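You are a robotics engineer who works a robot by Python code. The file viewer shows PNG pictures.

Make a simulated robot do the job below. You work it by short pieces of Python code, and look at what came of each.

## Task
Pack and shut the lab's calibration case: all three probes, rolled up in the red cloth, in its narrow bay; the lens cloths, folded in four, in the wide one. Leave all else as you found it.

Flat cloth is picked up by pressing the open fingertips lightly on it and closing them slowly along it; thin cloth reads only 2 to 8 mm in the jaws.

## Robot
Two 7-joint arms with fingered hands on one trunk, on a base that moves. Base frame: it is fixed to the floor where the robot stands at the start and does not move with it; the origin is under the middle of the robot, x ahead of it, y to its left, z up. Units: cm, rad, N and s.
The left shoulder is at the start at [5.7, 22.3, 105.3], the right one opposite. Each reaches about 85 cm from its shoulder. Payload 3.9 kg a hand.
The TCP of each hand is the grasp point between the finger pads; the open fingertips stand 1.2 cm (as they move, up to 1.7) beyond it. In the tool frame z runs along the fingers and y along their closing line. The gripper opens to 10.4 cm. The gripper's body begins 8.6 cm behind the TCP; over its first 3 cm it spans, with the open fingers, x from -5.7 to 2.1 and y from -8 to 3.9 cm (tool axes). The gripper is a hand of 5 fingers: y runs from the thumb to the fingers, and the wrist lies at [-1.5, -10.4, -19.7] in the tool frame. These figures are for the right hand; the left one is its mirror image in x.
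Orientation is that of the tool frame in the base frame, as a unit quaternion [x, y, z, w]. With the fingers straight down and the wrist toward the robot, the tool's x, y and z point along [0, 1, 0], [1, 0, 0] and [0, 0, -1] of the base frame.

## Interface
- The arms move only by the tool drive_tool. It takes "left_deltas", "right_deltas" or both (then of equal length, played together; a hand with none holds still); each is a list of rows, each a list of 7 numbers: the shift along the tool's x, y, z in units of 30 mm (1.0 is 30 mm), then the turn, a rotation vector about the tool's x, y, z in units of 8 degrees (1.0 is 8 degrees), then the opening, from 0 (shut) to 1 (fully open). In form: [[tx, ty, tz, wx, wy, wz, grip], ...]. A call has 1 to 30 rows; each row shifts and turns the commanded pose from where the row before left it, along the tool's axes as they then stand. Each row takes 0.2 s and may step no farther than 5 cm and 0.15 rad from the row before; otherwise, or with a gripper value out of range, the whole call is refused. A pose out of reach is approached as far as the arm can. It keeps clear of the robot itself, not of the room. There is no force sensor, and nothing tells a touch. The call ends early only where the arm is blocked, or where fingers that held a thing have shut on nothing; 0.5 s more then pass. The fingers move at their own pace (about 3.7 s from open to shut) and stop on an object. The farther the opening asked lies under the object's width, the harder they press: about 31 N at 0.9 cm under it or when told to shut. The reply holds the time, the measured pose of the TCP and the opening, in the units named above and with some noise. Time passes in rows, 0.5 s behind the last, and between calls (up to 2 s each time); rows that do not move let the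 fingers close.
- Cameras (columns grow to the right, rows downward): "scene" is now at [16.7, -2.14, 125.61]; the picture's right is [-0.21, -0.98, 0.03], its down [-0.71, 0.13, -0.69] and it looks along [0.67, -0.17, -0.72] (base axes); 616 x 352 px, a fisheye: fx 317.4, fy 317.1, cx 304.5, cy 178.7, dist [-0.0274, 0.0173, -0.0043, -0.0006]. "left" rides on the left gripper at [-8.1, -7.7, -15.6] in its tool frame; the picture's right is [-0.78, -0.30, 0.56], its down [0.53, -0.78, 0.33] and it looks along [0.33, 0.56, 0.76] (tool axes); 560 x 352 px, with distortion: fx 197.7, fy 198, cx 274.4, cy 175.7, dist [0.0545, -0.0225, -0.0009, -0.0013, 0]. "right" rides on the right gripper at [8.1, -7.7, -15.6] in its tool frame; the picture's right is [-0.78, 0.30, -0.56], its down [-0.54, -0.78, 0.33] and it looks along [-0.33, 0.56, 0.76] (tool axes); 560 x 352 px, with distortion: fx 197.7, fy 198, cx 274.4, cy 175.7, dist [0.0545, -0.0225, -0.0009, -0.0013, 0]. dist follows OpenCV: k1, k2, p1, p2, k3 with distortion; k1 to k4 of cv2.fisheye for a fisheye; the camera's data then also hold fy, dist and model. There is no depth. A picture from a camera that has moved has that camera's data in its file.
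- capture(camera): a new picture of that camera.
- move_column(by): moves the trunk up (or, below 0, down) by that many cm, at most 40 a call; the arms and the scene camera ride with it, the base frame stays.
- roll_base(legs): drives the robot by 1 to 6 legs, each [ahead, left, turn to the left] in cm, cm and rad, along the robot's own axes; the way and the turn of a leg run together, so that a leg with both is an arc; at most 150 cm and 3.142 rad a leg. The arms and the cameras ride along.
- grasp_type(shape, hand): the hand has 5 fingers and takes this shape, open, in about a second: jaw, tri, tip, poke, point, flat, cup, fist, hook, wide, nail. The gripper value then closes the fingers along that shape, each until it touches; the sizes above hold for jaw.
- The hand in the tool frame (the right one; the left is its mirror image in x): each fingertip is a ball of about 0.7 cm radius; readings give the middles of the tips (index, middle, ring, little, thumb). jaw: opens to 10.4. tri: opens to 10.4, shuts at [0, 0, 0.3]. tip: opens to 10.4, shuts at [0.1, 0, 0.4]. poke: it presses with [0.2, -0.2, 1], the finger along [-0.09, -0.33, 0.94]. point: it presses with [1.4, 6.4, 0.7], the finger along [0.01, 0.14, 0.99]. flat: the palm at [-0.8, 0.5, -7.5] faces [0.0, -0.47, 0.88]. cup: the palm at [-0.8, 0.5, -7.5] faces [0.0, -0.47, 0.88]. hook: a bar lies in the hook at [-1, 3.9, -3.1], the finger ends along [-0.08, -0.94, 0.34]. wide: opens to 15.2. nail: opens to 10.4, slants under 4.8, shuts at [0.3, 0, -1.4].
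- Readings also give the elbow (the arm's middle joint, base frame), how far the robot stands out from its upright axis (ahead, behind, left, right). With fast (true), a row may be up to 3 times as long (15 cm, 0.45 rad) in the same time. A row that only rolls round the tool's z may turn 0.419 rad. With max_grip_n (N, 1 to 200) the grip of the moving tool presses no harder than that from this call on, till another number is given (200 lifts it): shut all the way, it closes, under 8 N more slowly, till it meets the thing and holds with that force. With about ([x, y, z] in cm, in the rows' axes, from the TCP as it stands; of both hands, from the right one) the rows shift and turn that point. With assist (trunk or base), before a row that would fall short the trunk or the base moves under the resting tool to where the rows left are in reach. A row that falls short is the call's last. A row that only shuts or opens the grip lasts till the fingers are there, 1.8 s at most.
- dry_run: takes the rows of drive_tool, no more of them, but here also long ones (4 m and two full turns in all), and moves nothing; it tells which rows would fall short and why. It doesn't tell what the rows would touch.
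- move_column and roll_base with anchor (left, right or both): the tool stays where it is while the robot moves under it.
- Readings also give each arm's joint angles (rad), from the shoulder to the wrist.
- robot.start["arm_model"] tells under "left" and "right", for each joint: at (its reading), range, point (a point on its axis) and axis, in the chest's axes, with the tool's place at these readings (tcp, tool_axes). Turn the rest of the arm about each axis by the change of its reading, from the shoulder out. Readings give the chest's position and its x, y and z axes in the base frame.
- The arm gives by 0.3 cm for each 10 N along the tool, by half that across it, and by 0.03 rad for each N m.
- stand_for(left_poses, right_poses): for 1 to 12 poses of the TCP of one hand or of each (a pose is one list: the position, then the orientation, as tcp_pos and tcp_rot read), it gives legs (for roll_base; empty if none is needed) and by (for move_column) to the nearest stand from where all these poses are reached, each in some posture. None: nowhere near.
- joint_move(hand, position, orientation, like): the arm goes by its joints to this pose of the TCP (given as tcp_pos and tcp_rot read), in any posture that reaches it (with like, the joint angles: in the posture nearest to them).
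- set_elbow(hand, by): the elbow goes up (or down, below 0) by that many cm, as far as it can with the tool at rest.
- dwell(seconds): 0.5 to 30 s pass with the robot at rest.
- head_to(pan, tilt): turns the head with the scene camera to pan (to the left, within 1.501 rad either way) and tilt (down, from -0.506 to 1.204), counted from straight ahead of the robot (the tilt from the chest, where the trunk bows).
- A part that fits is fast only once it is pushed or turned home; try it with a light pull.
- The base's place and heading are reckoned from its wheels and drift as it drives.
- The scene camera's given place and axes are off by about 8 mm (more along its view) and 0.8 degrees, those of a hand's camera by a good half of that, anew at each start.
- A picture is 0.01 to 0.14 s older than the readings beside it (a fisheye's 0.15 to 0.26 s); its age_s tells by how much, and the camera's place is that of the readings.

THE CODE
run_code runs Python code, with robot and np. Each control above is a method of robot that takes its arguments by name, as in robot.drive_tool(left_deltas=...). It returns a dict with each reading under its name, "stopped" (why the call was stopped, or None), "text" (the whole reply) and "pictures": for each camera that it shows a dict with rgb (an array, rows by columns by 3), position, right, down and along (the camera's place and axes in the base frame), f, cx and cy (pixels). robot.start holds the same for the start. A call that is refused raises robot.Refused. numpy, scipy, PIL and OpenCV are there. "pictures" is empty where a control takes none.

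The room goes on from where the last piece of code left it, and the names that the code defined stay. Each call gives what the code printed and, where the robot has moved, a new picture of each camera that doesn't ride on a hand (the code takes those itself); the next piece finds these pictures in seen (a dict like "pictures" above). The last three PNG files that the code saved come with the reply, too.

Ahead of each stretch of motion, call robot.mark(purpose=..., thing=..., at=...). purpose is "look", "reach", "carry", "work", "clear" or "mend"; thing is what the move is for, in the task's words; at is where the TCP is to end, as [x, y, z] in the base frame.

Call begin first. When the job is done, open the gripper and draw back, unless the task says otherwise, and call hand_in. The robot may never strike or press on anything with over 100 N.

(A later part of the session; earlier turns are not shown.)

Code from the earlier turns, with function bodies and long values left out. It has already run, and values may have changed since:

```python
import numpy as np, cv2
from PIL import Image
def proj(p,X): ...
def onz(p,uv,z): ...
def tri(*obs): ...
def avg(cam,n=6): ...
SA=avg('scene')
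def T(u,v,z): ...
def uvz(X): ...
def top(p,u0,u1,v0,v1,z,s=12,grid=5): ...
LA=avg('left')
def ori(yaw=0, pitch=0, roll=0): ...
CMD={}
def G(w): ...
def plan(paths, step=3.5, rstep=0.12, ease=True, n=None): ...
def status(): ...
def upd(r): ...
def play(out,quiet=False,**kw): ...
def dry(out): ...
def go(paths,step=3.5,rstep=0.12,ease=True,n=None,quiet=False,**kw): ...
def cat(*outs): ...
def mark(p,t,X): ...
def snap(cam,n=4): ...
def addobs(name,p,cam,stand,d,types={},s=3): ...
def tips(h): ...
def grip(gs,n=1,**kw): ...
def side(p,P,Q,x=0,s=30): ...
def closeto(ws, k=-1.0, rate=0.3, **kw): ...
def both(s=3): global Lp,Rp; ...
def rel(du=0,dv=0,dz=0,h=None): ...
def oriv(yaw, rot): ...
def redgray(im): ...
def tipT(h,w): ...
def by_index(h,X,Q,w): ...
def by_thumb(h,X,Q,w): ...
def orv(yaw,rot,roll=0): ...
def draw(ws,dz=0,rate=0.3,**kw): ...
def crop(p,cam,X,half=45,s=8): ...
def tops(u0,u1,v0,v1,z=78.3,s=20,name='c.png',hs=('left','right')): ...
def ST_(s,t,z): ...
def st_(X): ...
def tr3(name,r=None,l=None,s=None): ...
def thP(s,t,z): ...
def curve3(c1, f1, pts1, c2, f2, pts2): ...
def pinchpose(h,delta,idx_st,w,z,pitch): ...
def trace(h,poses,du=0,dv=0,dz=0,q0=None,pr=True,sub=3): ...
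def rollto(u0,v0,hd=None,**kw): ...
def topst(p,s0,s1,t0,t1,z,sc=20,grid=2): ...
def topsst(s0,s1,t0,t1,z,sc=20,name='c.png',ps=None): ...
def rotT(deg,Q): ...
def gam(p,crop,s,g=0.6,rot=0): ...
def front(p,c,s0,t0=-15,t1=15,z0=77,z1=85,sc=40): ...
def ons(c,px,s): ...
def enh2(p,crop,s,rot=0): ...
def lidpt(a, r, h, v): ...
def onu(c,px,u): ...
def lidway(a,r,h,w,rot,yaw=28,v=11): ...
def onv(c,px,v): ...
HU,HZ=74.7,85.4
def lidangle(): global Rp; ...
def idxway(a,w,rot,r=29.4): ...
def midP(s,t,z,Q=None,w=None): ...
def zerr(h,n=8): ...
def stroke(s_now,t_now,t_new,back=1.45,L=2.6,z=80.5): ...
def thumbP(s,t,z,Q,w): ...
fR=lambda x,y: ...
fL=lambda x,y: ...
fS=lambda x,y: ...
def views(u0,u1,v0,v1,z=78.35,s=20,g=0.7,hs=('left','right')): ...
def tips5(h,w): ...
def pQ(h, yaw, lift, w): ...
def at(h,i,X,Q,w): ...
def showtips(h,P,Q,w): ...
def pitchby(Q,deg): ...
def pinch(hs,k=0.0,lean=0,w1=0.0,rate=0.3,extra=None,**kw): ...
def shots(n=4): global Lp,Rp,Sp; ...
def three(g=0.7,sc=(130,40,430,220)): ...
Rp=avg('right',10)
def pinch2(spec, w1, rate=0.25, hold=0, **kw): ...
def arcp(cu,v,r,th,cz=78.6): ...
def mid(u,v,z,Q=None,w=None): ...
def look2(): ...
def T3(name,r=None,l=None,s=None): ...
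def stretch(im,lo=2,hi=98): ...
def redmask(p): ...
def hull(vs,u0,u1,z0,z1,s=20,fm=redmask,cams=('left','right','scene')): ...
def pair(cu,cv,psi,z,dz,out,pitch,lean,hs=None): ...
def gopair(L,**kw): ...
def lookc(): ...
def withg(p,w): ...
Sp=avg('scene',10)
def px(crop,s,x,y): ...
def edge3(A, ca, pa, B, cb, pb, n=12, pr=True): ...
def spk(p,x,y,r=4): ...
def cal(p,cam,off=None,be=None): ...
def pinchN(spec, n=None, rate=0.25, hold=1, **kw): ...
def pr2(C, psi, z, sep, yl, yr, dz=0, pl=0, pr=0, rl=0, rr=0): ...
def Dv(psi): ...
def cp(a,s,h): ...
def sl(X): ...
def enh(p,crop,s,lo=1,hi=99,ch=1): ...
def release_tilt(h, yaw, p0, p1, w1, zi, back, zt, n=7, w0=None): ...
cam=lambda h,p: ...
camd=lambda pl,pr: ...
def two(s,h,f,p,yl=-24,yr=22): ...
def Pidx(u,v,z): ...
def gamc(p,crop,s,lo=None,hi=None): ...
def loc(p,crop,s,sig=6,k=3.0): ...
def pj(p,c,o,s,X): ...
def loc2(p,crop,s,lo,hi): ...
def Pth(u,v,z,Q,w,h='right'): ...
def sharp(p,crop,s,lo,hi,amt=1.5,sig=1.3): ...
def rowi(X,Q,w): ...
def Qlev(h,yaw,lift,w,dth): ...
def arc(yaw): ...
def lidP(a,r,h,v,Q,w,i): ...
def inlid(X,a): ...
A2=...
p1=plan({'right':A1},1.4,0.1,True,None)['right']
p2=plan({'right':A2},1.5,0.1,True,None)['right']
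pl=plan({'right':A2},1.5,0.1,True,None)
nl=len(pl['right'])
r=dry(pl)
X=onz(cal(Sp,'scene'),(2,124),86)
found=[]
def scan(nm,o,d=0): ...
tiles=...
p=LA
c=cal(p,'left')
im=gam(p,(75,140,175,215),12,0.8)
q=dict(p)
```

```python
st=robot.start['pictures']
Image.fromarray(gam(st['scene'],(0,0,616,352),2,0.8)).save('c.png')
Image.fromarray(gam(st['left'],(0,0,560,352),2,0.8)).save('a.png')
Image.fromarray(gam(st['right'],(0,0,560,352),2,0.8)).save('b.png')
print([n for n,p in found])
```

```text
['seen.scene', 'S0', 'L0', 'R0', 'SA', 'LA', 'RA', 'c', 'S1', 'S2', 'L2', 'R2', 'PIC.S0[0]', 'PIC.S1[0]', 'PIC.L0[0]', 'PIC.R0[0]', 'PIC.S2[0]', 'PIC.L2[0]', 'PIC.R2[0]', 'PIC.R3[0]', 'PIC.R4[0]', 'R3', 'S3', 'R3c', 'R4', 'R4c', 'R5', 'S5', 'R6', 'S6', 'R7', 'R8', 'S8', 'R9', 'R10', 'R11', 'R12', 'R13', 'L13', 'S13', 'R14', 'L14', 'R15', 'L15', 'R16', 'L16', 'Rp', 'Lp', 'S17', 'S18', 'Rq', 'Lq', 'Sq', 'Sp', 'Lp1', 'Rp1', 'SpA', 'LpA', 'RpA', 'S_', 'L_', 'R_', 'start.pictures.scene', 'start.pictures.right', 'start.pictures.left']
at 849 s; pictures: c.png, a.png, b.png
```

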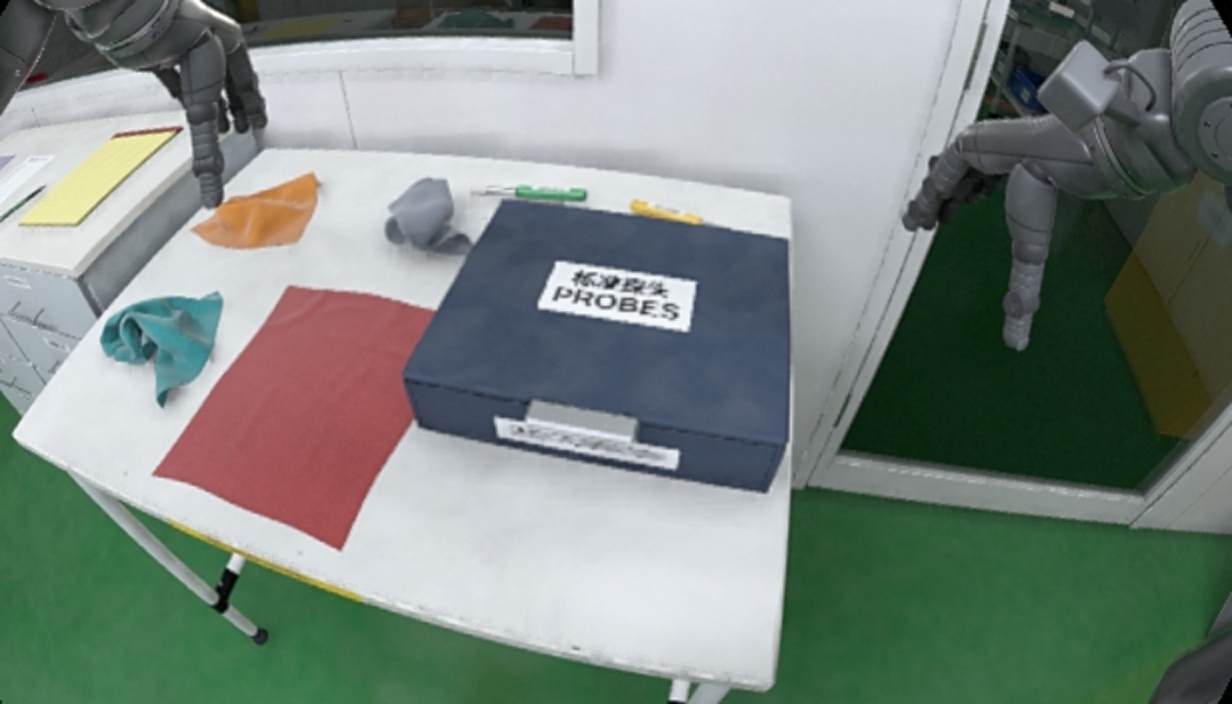

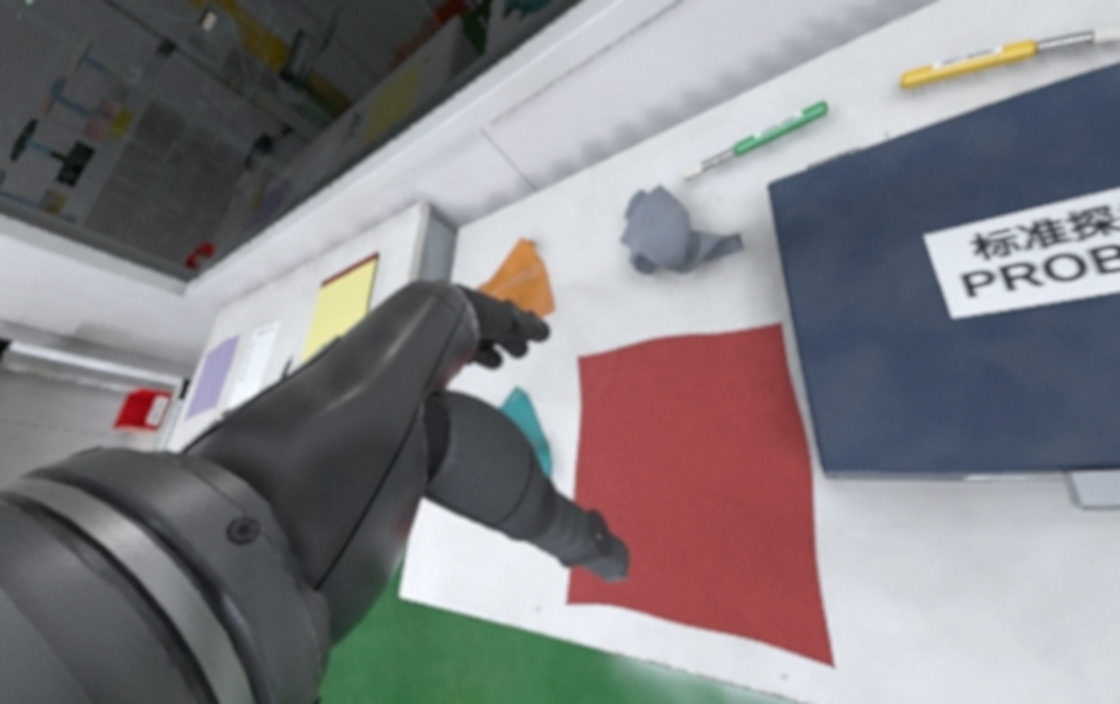

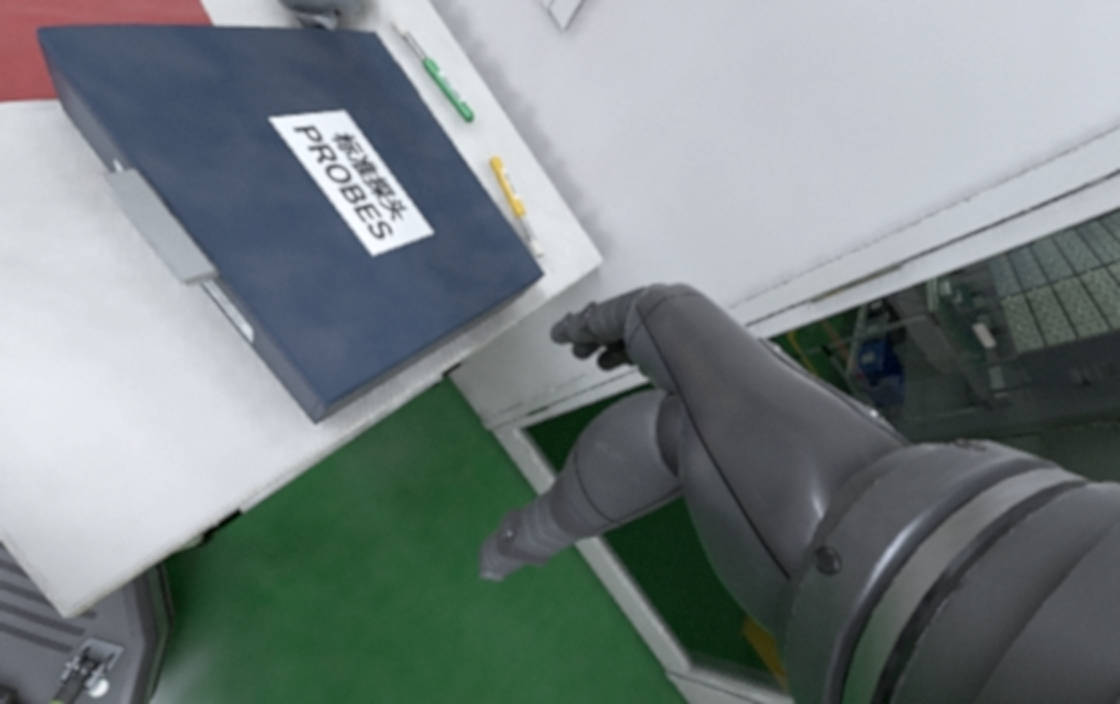

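```python
cL=cal(LA,'left'); cS0=cal(SA,'scene'); cS=cal(Sp,'scene')
h=lambda x,y:((x+.5)/2-.5,(y+.5)/2-.5)
for nm,l,s0,s1 in(('pad far right',(378,254),(181,127),(738,167)),('pad far left',(321,280),(114,135),(484,200))):
    X,e=tri((cL,h(*l)),(cS0,h(*s0)),(cS,px((0,60),5,*s1))); print(nm,uvz(X).round(1),e)
X,e=tri((cL,h(421,201)),(cS,px((0,60),5,948,98))); print('cab far right',uvz(X).round(1),e)
for z in(85,86,87,88):
    P4=[uvz(onz(cL,px((75,140),12,*q),z)) for q in((540,322),(345,440),(212,845),(398,768))]
    print(z,[np.round(p[:2],0).tolist() for p in P4],[round(float(np.linalg.norm(P4[i]-P4[(i+1)%4])),1) for i in range(4)])
```

```text
pad far right [89.4 97.4 87.4] [1.1, 0.7, 0.8]
pad far left [ 90.2 120.7  86.7] [1.0, 1.6, 0.6]
cab far right [99.4 87.4 86.2] [0.3, 0.3]
85 [[87.0, 167.0], [85.0, 190.0], [63.0, 186.0], [65.0, 165.0]] [22.9, 22.7, 21.7, 22.9]
86 [[86.0, 164.0], [84.0, 186.0], [62.0, 182.0], [64.0, 161.0]] [22.3, 22.1, 21.1, 22.3]
87 [[85.0, 160.0], [83.0, 182.0], [62.0, 178.0], [63.0, 158.0]] [21.7, 21.5, 20.5, 21.7]
88 [[84.0, 156.0], [82.0, 177.0], [61.0, 174.0], [63.0, 154.0]] [21.1, 20.9, 20.0, 21.1]
at 849 s; pictures: none, as the robot has not moved
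```

```python
c=cal(Rp,'right'); f=lambda x,y:((x+.5)/2.5-.5,(y+.5)/2.5-.5)
print('back-left top',uvz(onz(c,f(430,408),84.9)).round(2),'back-right',uvz(onz(c,f(635,718),84.9)).round(2),'left wall',uvz(onz(c,f(0,485),84.9)).round(2),'div top L',uvz(onz(c,f(303,452),83.0)).round(2))
print('front wall inner/outer',uvz(onz(c,f(0,730),84.9)).round(2),uvz(onz(c,f(0,790),84.9)).round(2))
for nm,q,v in(('lid corner under',(406,182),28.4),('tab end under',(606,432),16.4),('tab root',(592,447),16.4)):
    X=onv(c,f(*q),v); d=X[[0,2]]-[HU,HZ]; print(nm,X.round(2),np.linalg.norm(d).round(2),np.degrees(np.arctan2(d[1],-d[0])).round(1))
```

```text
back-left top [74.25 28.27 84.9 ] back-right [73.94 -4.13 84.9 ] left wall [50.65 28.53 84.9 ] div top L [64.05 27.66 83.  ]
front wall inner/outer [46.89 19.44 84.9 ] [46.03 17.59 84.9 ]
lid corner under [ 55.44  28.4  105.67] 27.96 46.5
tab end under [ 51.29  16.4  108.85] 33.14 45.1
tab root [ 53.35  16.4  107.1 ] 30.44 45.5
at 849 s; pictures: none, as the robot has not moved
```

```python
Qt=oriv(28,32)
A3=[lidway(32,28.6,-1.1,3.9,32),lidway(20,29.1,-1.3,4.9,33),lidway(10,29.6,-1.6,6.1,33),lidway(3,29.9,-1.9,7.0,32),(by_thumb('right',T(44.65,11,83.3),Qt,7.2),Qt,G(7.2))]
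pl=plan({'right':A3},1.3,0.1,True,None); print(len(pl['right']))
# finish gently: split the last two steps
R_rows=pl['right']; last=R_rows[-3:]
def mid(a,b): return ((a[0]+b[0])/2,b[1],(a[2]+b[2])/2)
R_rows=R_rows[:-2]+[mid(last[0],last[1]),last[1],mid(last[1],last[2]),last[2]]
for p,R,g in R_rows[-7:]: showtips('right',p,R,g*10.4)
pl={'right':R_rows}
r=dry(pl)
if 'every row' in r['text']:
    mark('work','shut the lid of the case',R_rows[-1][0])
    play(pl)
    shots(8)
    print(uvz(tips('right')).round(2).tolist())
    Image.fromarray(gam(Rp,(100,40,420,352),3,0.7)).save('b.png')
    Image.fromarray(gam(Sp,(370,100,616,290),4,0.7)).save('c.png')
```

```text
22
right [47.84 12.94 88.87] [[50.8, 15.4, 90.3], [51.5, 13.9, 90.7], [52.0, 12.4, 91.4], [52.1, 11.3, 93.0], [44.9, 11.0, 86.7]]
right [47.81 12.99 87.97] [[50.9, 15.5, 89.4], [51.6, 14.0, 89.9], [52.1, 12.5, 90.6], [52.2, 11.4, 92.1], [44.8, 11.0, 85.8]]
right [47.8  13.03 87.14] [[50.9, 15.5, 88.6], [51.6, 14.0, 89.1], [52.1, 12.6, 89.8], [52.2, 11.4, 91.3], [44.7, 11.0, 84.9]]
right [47.79 13.04 86.75] [[50.9, 15.6, 88.2], [51.6, 14.1, 88.7], [52.1, 12.6, 89.4], [52.2, 11.5, 90.9], [44.7, 11.0, 84.5]]
right [47.79 13.05 86.37] [[50.9, 15.6, 87.9], [51.6, 14.1, 88.3], [52.1, 12.6, 89.0], [52.2, 11.5, 90.6], [44.7, 11.0, 84.1]]
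right [47.79 13.06 85.99] [[51.0, 15.6, 87.5], [51.7, 14.1, 87.9], [52.1, 12.7, 88.7], [52.3, 11.5, 90.2], [44.7, 11.0, 83.7]]
right [47.79 13.07 85.61] [[51.0, 15.6, 87.1], [51.7, 14.1, 87.6], [52.2, 12.7, 88.3], [52.3, 11.5, 89.8], [44.7, 11.0, 83.3]]
DRY 24 every row is in reach
right fingertips at the last pose, as now bent (base frame): [[51.0, -7.1, 86.2], [51.0, -8.8, 86.7], [50.9, -10.3, 87.4], [50.5, -11.5, 89.0], [46.8, -8.3, 84.2]]
left at [39.92 66.05 93.09] err [-0.08  0.05  0.09] rot [ 0.2 -0.4 -0. ] w 8.11 q [ 2.32  1.41 -1.91  2.31  1.6  -1.07  0.32] elb [ 12.  95. 109.]
right at [47.5  12.96 85.68] err [-0.28 -0.11  0.07] rot [-0.2 -0.2 -0. ] w 6.99 q [ 1.39  1.55 -1.53  2.37  0.21 -0.55  1.02] elb [  9. -14. 105.]
chest [  1.91  40.98 106.03] clock 853.7
[[50.7, 15.48, 87.16], [51.39, 14.07, 87.61], [51.82, 12.44, 88.34], [51.86, 11.33, 90.01], [44.35, 10.81, 83.34]]
at 854 s; pictures: scene, b.png, c.png
```

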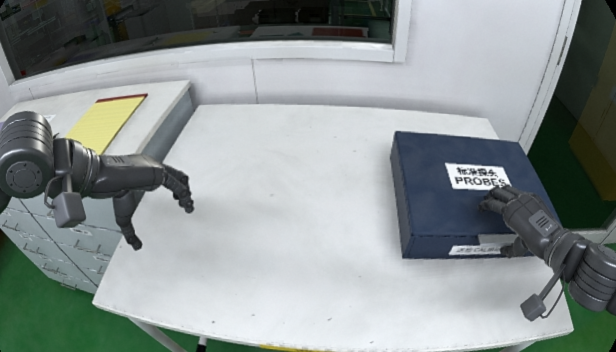

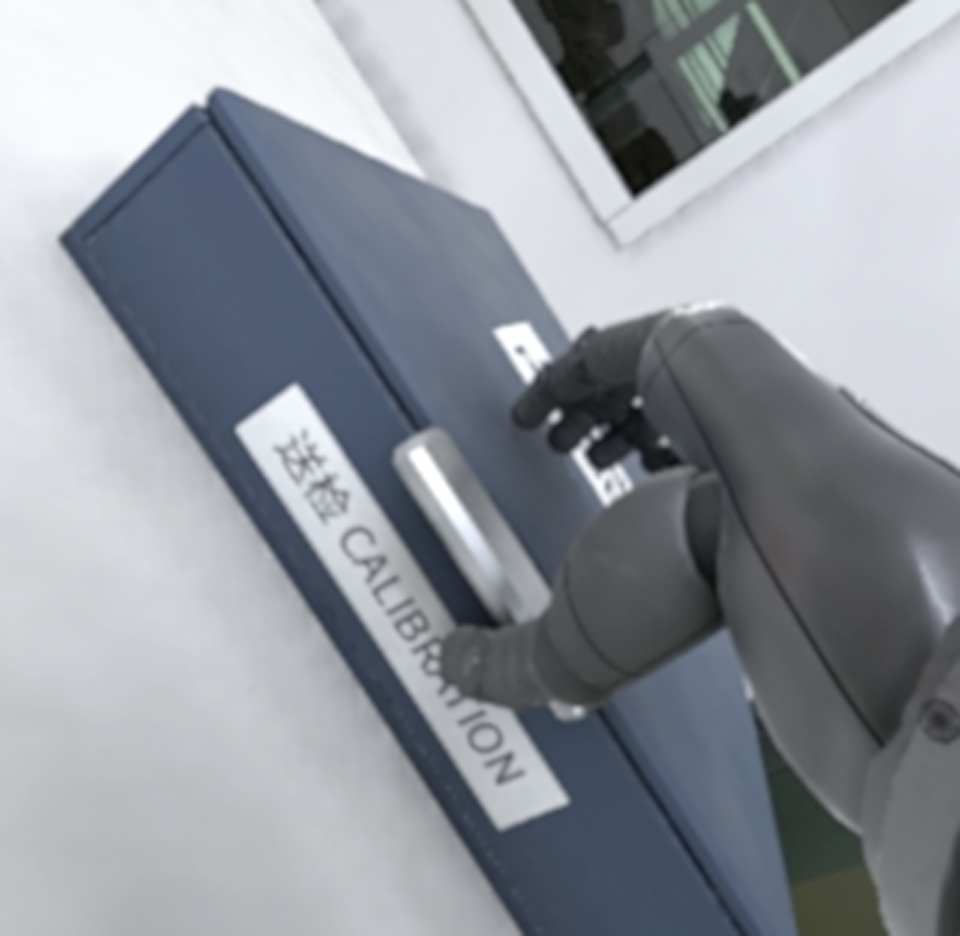

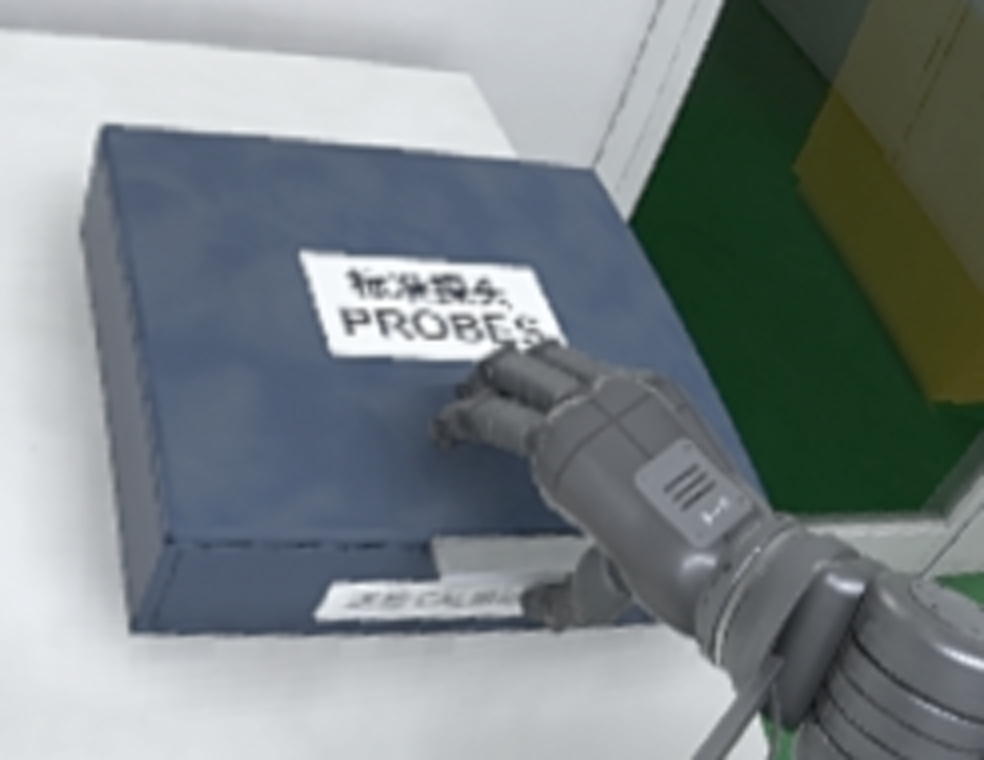

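```python
Rw=[(by_thumb('right',T(42.7,10.8,83.4),Qt,7.4),Qt,G(7.4)),(by_thumb('right',T(41.6,10,86.5),oriv(33,25),8),oriv(33,25),G(8)),(T(40,10,94),oriv(48,8),G(9.5))]
pl=plan({'right':Rw},1.5,0.1,True,None); nl=len(pl['right']); print(nl)
pl['left']=plan({'left':[(T(38,60,86.5),ori(-38,3),G(9.5))]},3,0.1,True,nl)['left']
for p,R,g in pl['right'][:7]: showtips('right',p,R,g*10.4)
r=dry(pl)
if 'every row' in r['text']:
    mark('clear','shut calibration case',Rw[-1][0])
    play(pl)
    shots(8)
    Image.fromarray(gam(Rp,(0,0,560,352),2.2,0.7)).save('b.png')
    Image.fromarray(gam(Sp,(0,60,220,260),5,0.7)).save('a.png')
    Image.fromarray(gam(Sp,(370,100,616,290),4,0.7)).save('c.png')
```

```text
11
right [46.78 13.   85.65] [[50.0, 15.6, 87.2], [50.7, 14.1, 87.6], [51.2, 12.6, 88.3], [51.3, 11.5, 89.9], [43.6, 10.9, 83.3]]
right [45.98 12.92 85.74] [[49.2, 15.5, 87.3], [49.9, 14.0, 87.7], [50.4, 12.6, 88.5], [50.5, 11.4, 90.0], [42.8, 10.8, 83.4]]
right [45.59 12.83 86.38] [[48.9, 15.6, 87.8], [49.7, 14.1, 88.2], [50.2, 12.7, 89.0], [50.4, 11.6, 90.5], [42.3, 10.6, 84.2]]
right [45.3  12.69 87.91] [[48.7, 15.7, 89.2], [49.5, 14.2, 89.6], [50.2, 12.8, 90.3], [50.5, 11.7, 91.8], [41.8, 10.2, 85.9]]
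right [44.77 12.47 89.19] [[48.2, 15.7, 90.2], [49.1, 14.3, 90.6], [49.9, 13.0, 91.3], [50.3, 11.9, 92.9], [41.2, 9.7, 87.3]]
right [44.06 12.13 90.37] [[47.5, 15.6, 91.2], [48.5, 14.3, 91.6], [49.4, 13.0, 92.2], [49.9, 12.0, 93.8], [40.4, 9.1, 88.7]]
right [43.22 11.71 91.44] [[46.7, 15.4, 92.1], [47.7, 14.1, 92.4], [48.7, 12.9, 93.0], [49.4, 11.9, 94.6], [39.5, 8.4, 90.0]]
DRY 11 every row is in reach
left fingertips at the last pose, as now bent (base frame): [[61.1, 34.5, 86.4], [62.6, 35.4, 86.4], [64.0, 36.0, 86.8], [65.3, 36.8, 88.2], [57.2, 43.2, 85.9]]
right fingertips at the last pose, as now bent (base frame): [[44.2, -5.2, 94.0], [44.8, -6.7, 94.2], [45.5, -8.3, 94.6], [46.0, -9.4, 96.2], [36.5, -9.2, 93.3]]
left at [38.   60.13 86.52] err [0.   0.13 0.02] rot [0.  0.1 0.3] w 9.63 q [ 2.12  1.32 -1.98  2.47  1.22 -0.87  0.62] elb [ 15.  95. 108.]
right at [39.91  9.97 94.  ] err [-0.09 -0.03  0.  ] rot [ 0.1  0.1 -0. ] w 9.5 q [ 1.55  1.64 -1.13  2.22  1.83 -1.03 -0.28] elb [  6. -14. 106.]
chest [  1.93  40.96 106.03] clock 857.0
at 857 s; pictures: scene, b.png, a.png, c.png
```

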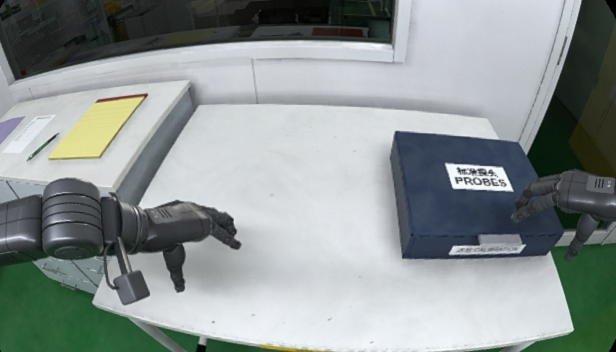

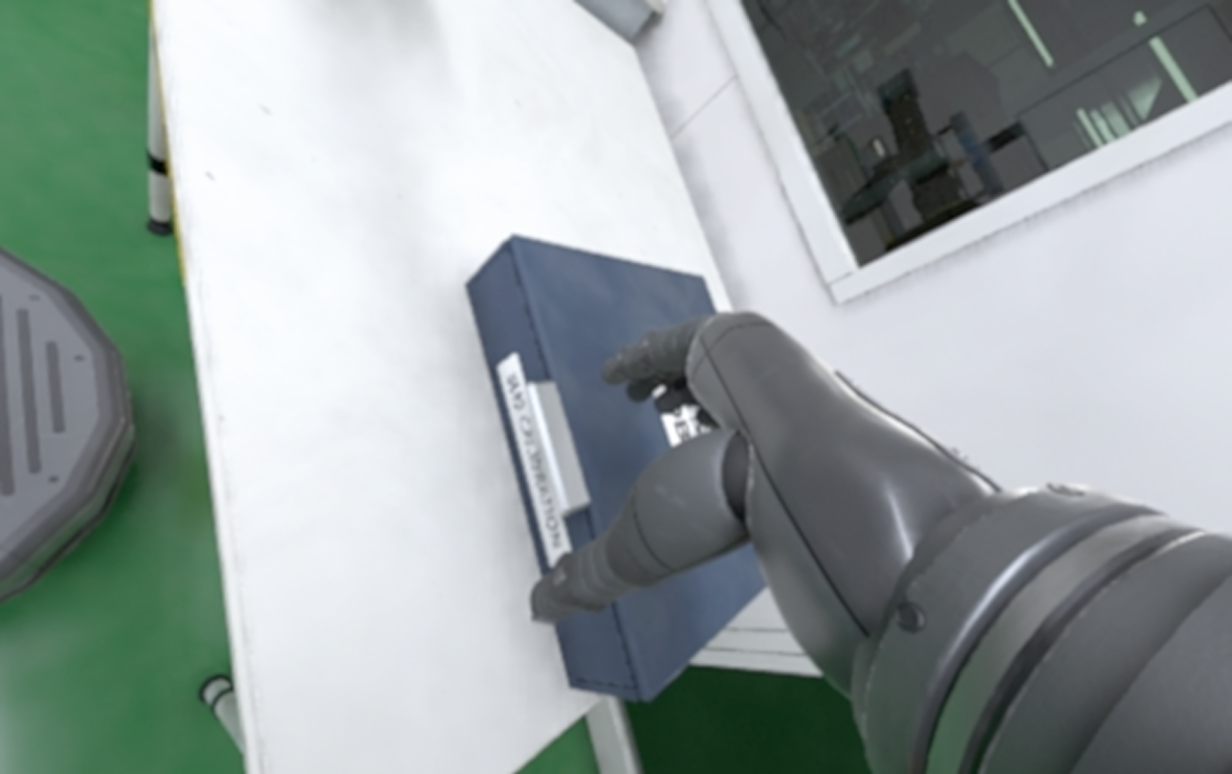

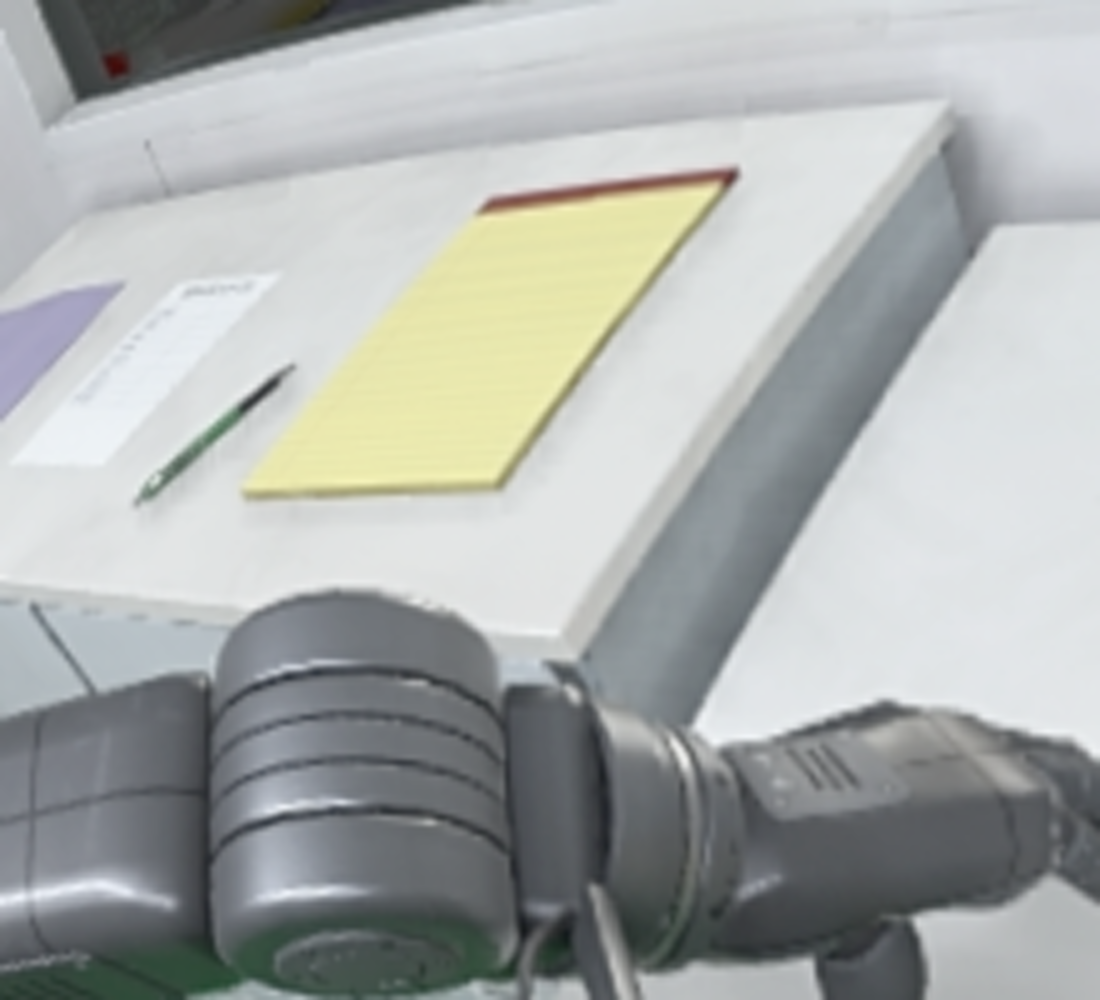

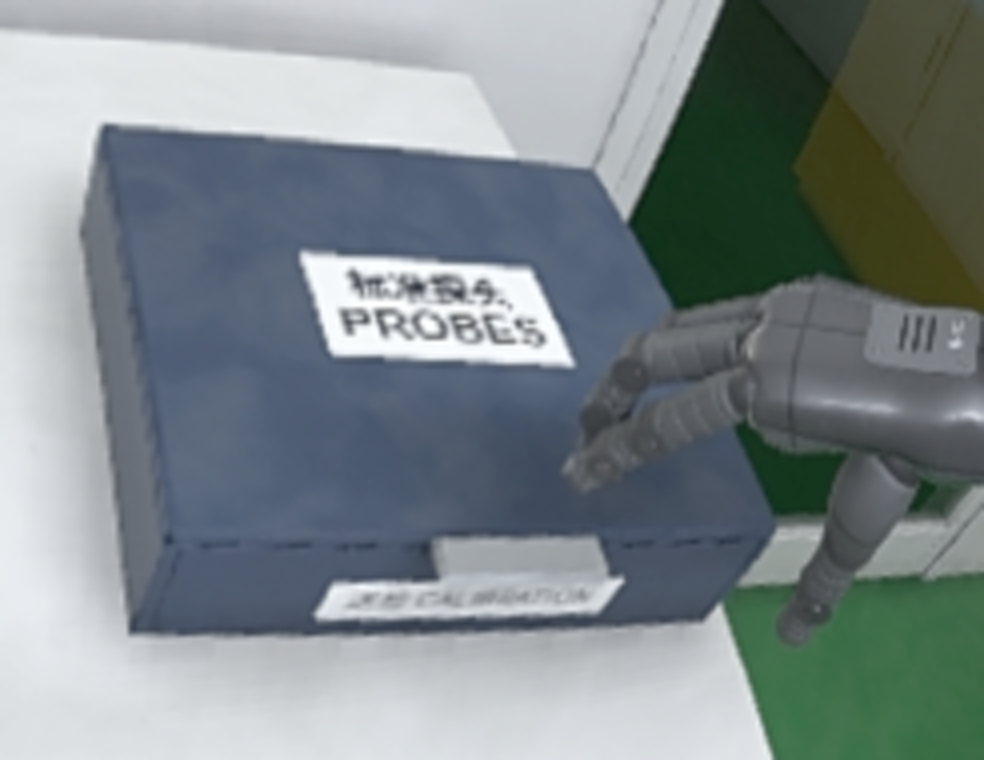

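```python
mark('look','lilac square on the cabinet (a lens cloth?)',CMD['right'][0])
r=robot.head_to(pan=0.9,tilt=0.4); upd(r)
Sh=avg('scene',24)
c=cal(Sh,'scene'); q=np.array(proj(c,T(74,173,86.3))).ravel(); print(q,uvz(np.array(c['position'])))
x,y=int(q[0]),int(q[1])
Image.fromarray(gam(Sh,(x-55,y-35,x+65,y+45),10,0.9)).save('a.png')
Image.fromarray(top(c,50,102,125,200,86.3,15,5)).save('b.png')
Image.fromarray(gam(Sh,(0,0,616,352),2,0.8)).save('c.png')
```

```text
[250.29 122.31] [ 13.77  48.6  128.46]
at 859 s; pictures: scene, a.png, b.png, c.png
```

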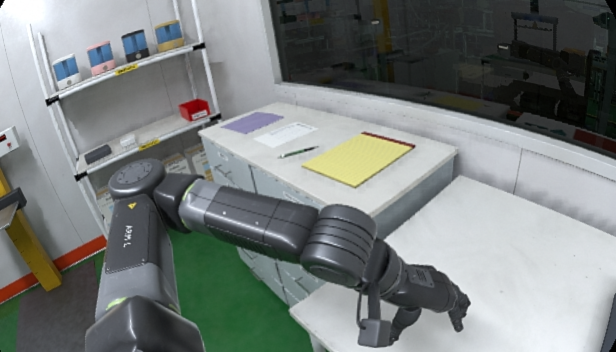

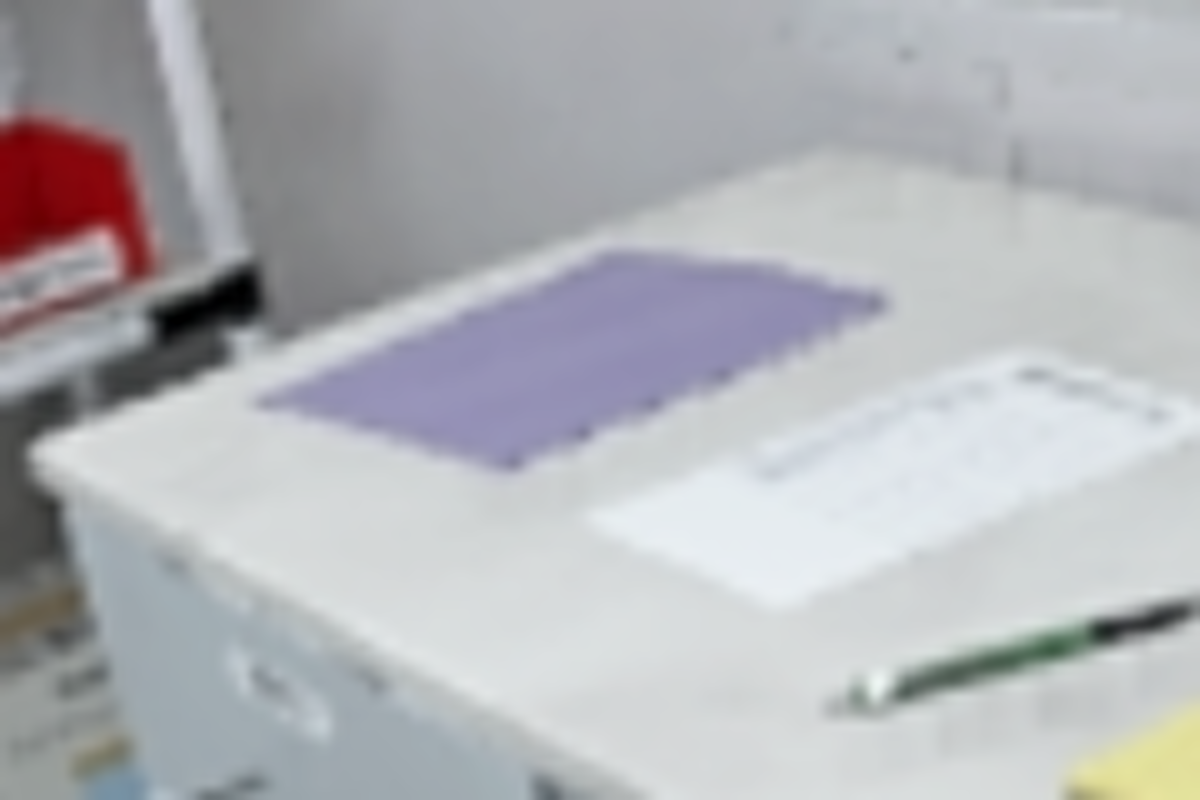

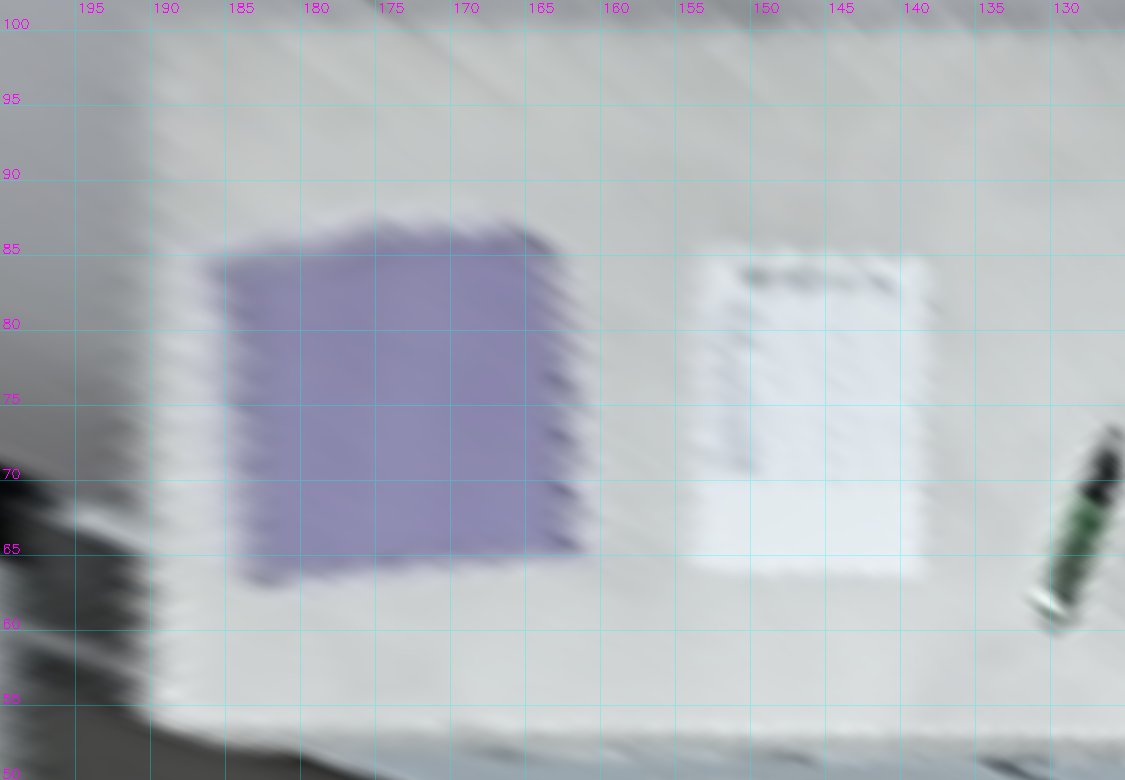

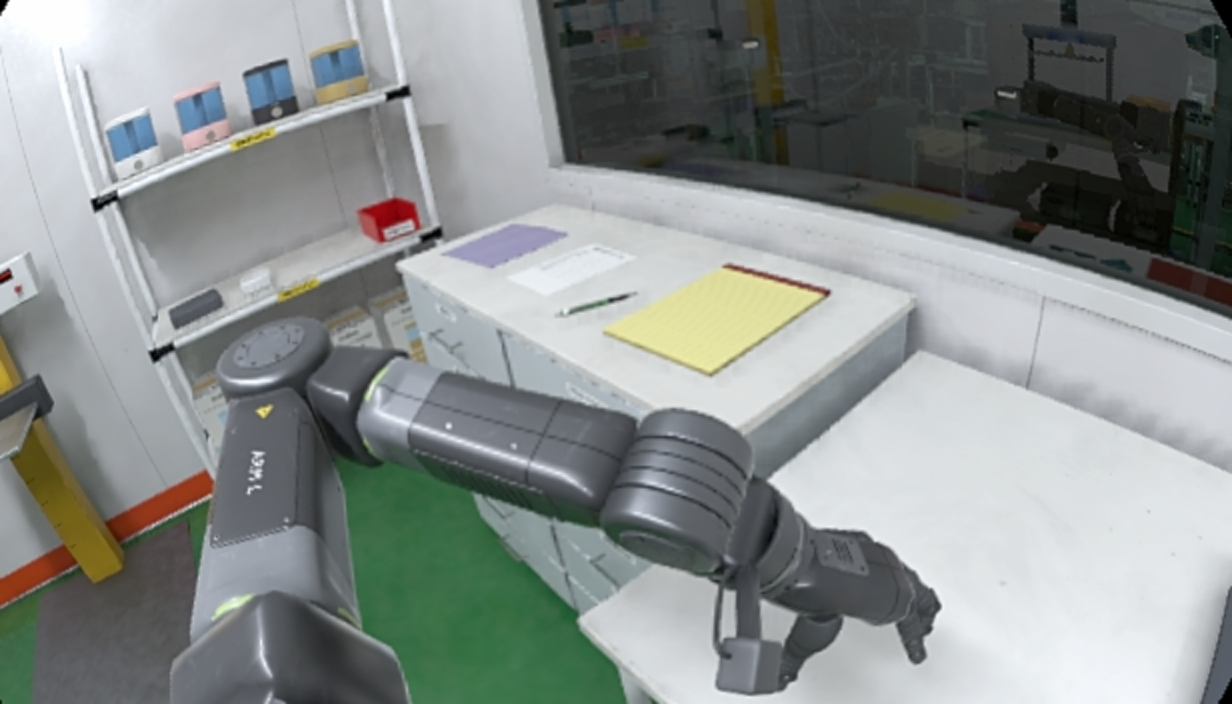

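Request:
hand_in()

```text
Handed in.
```

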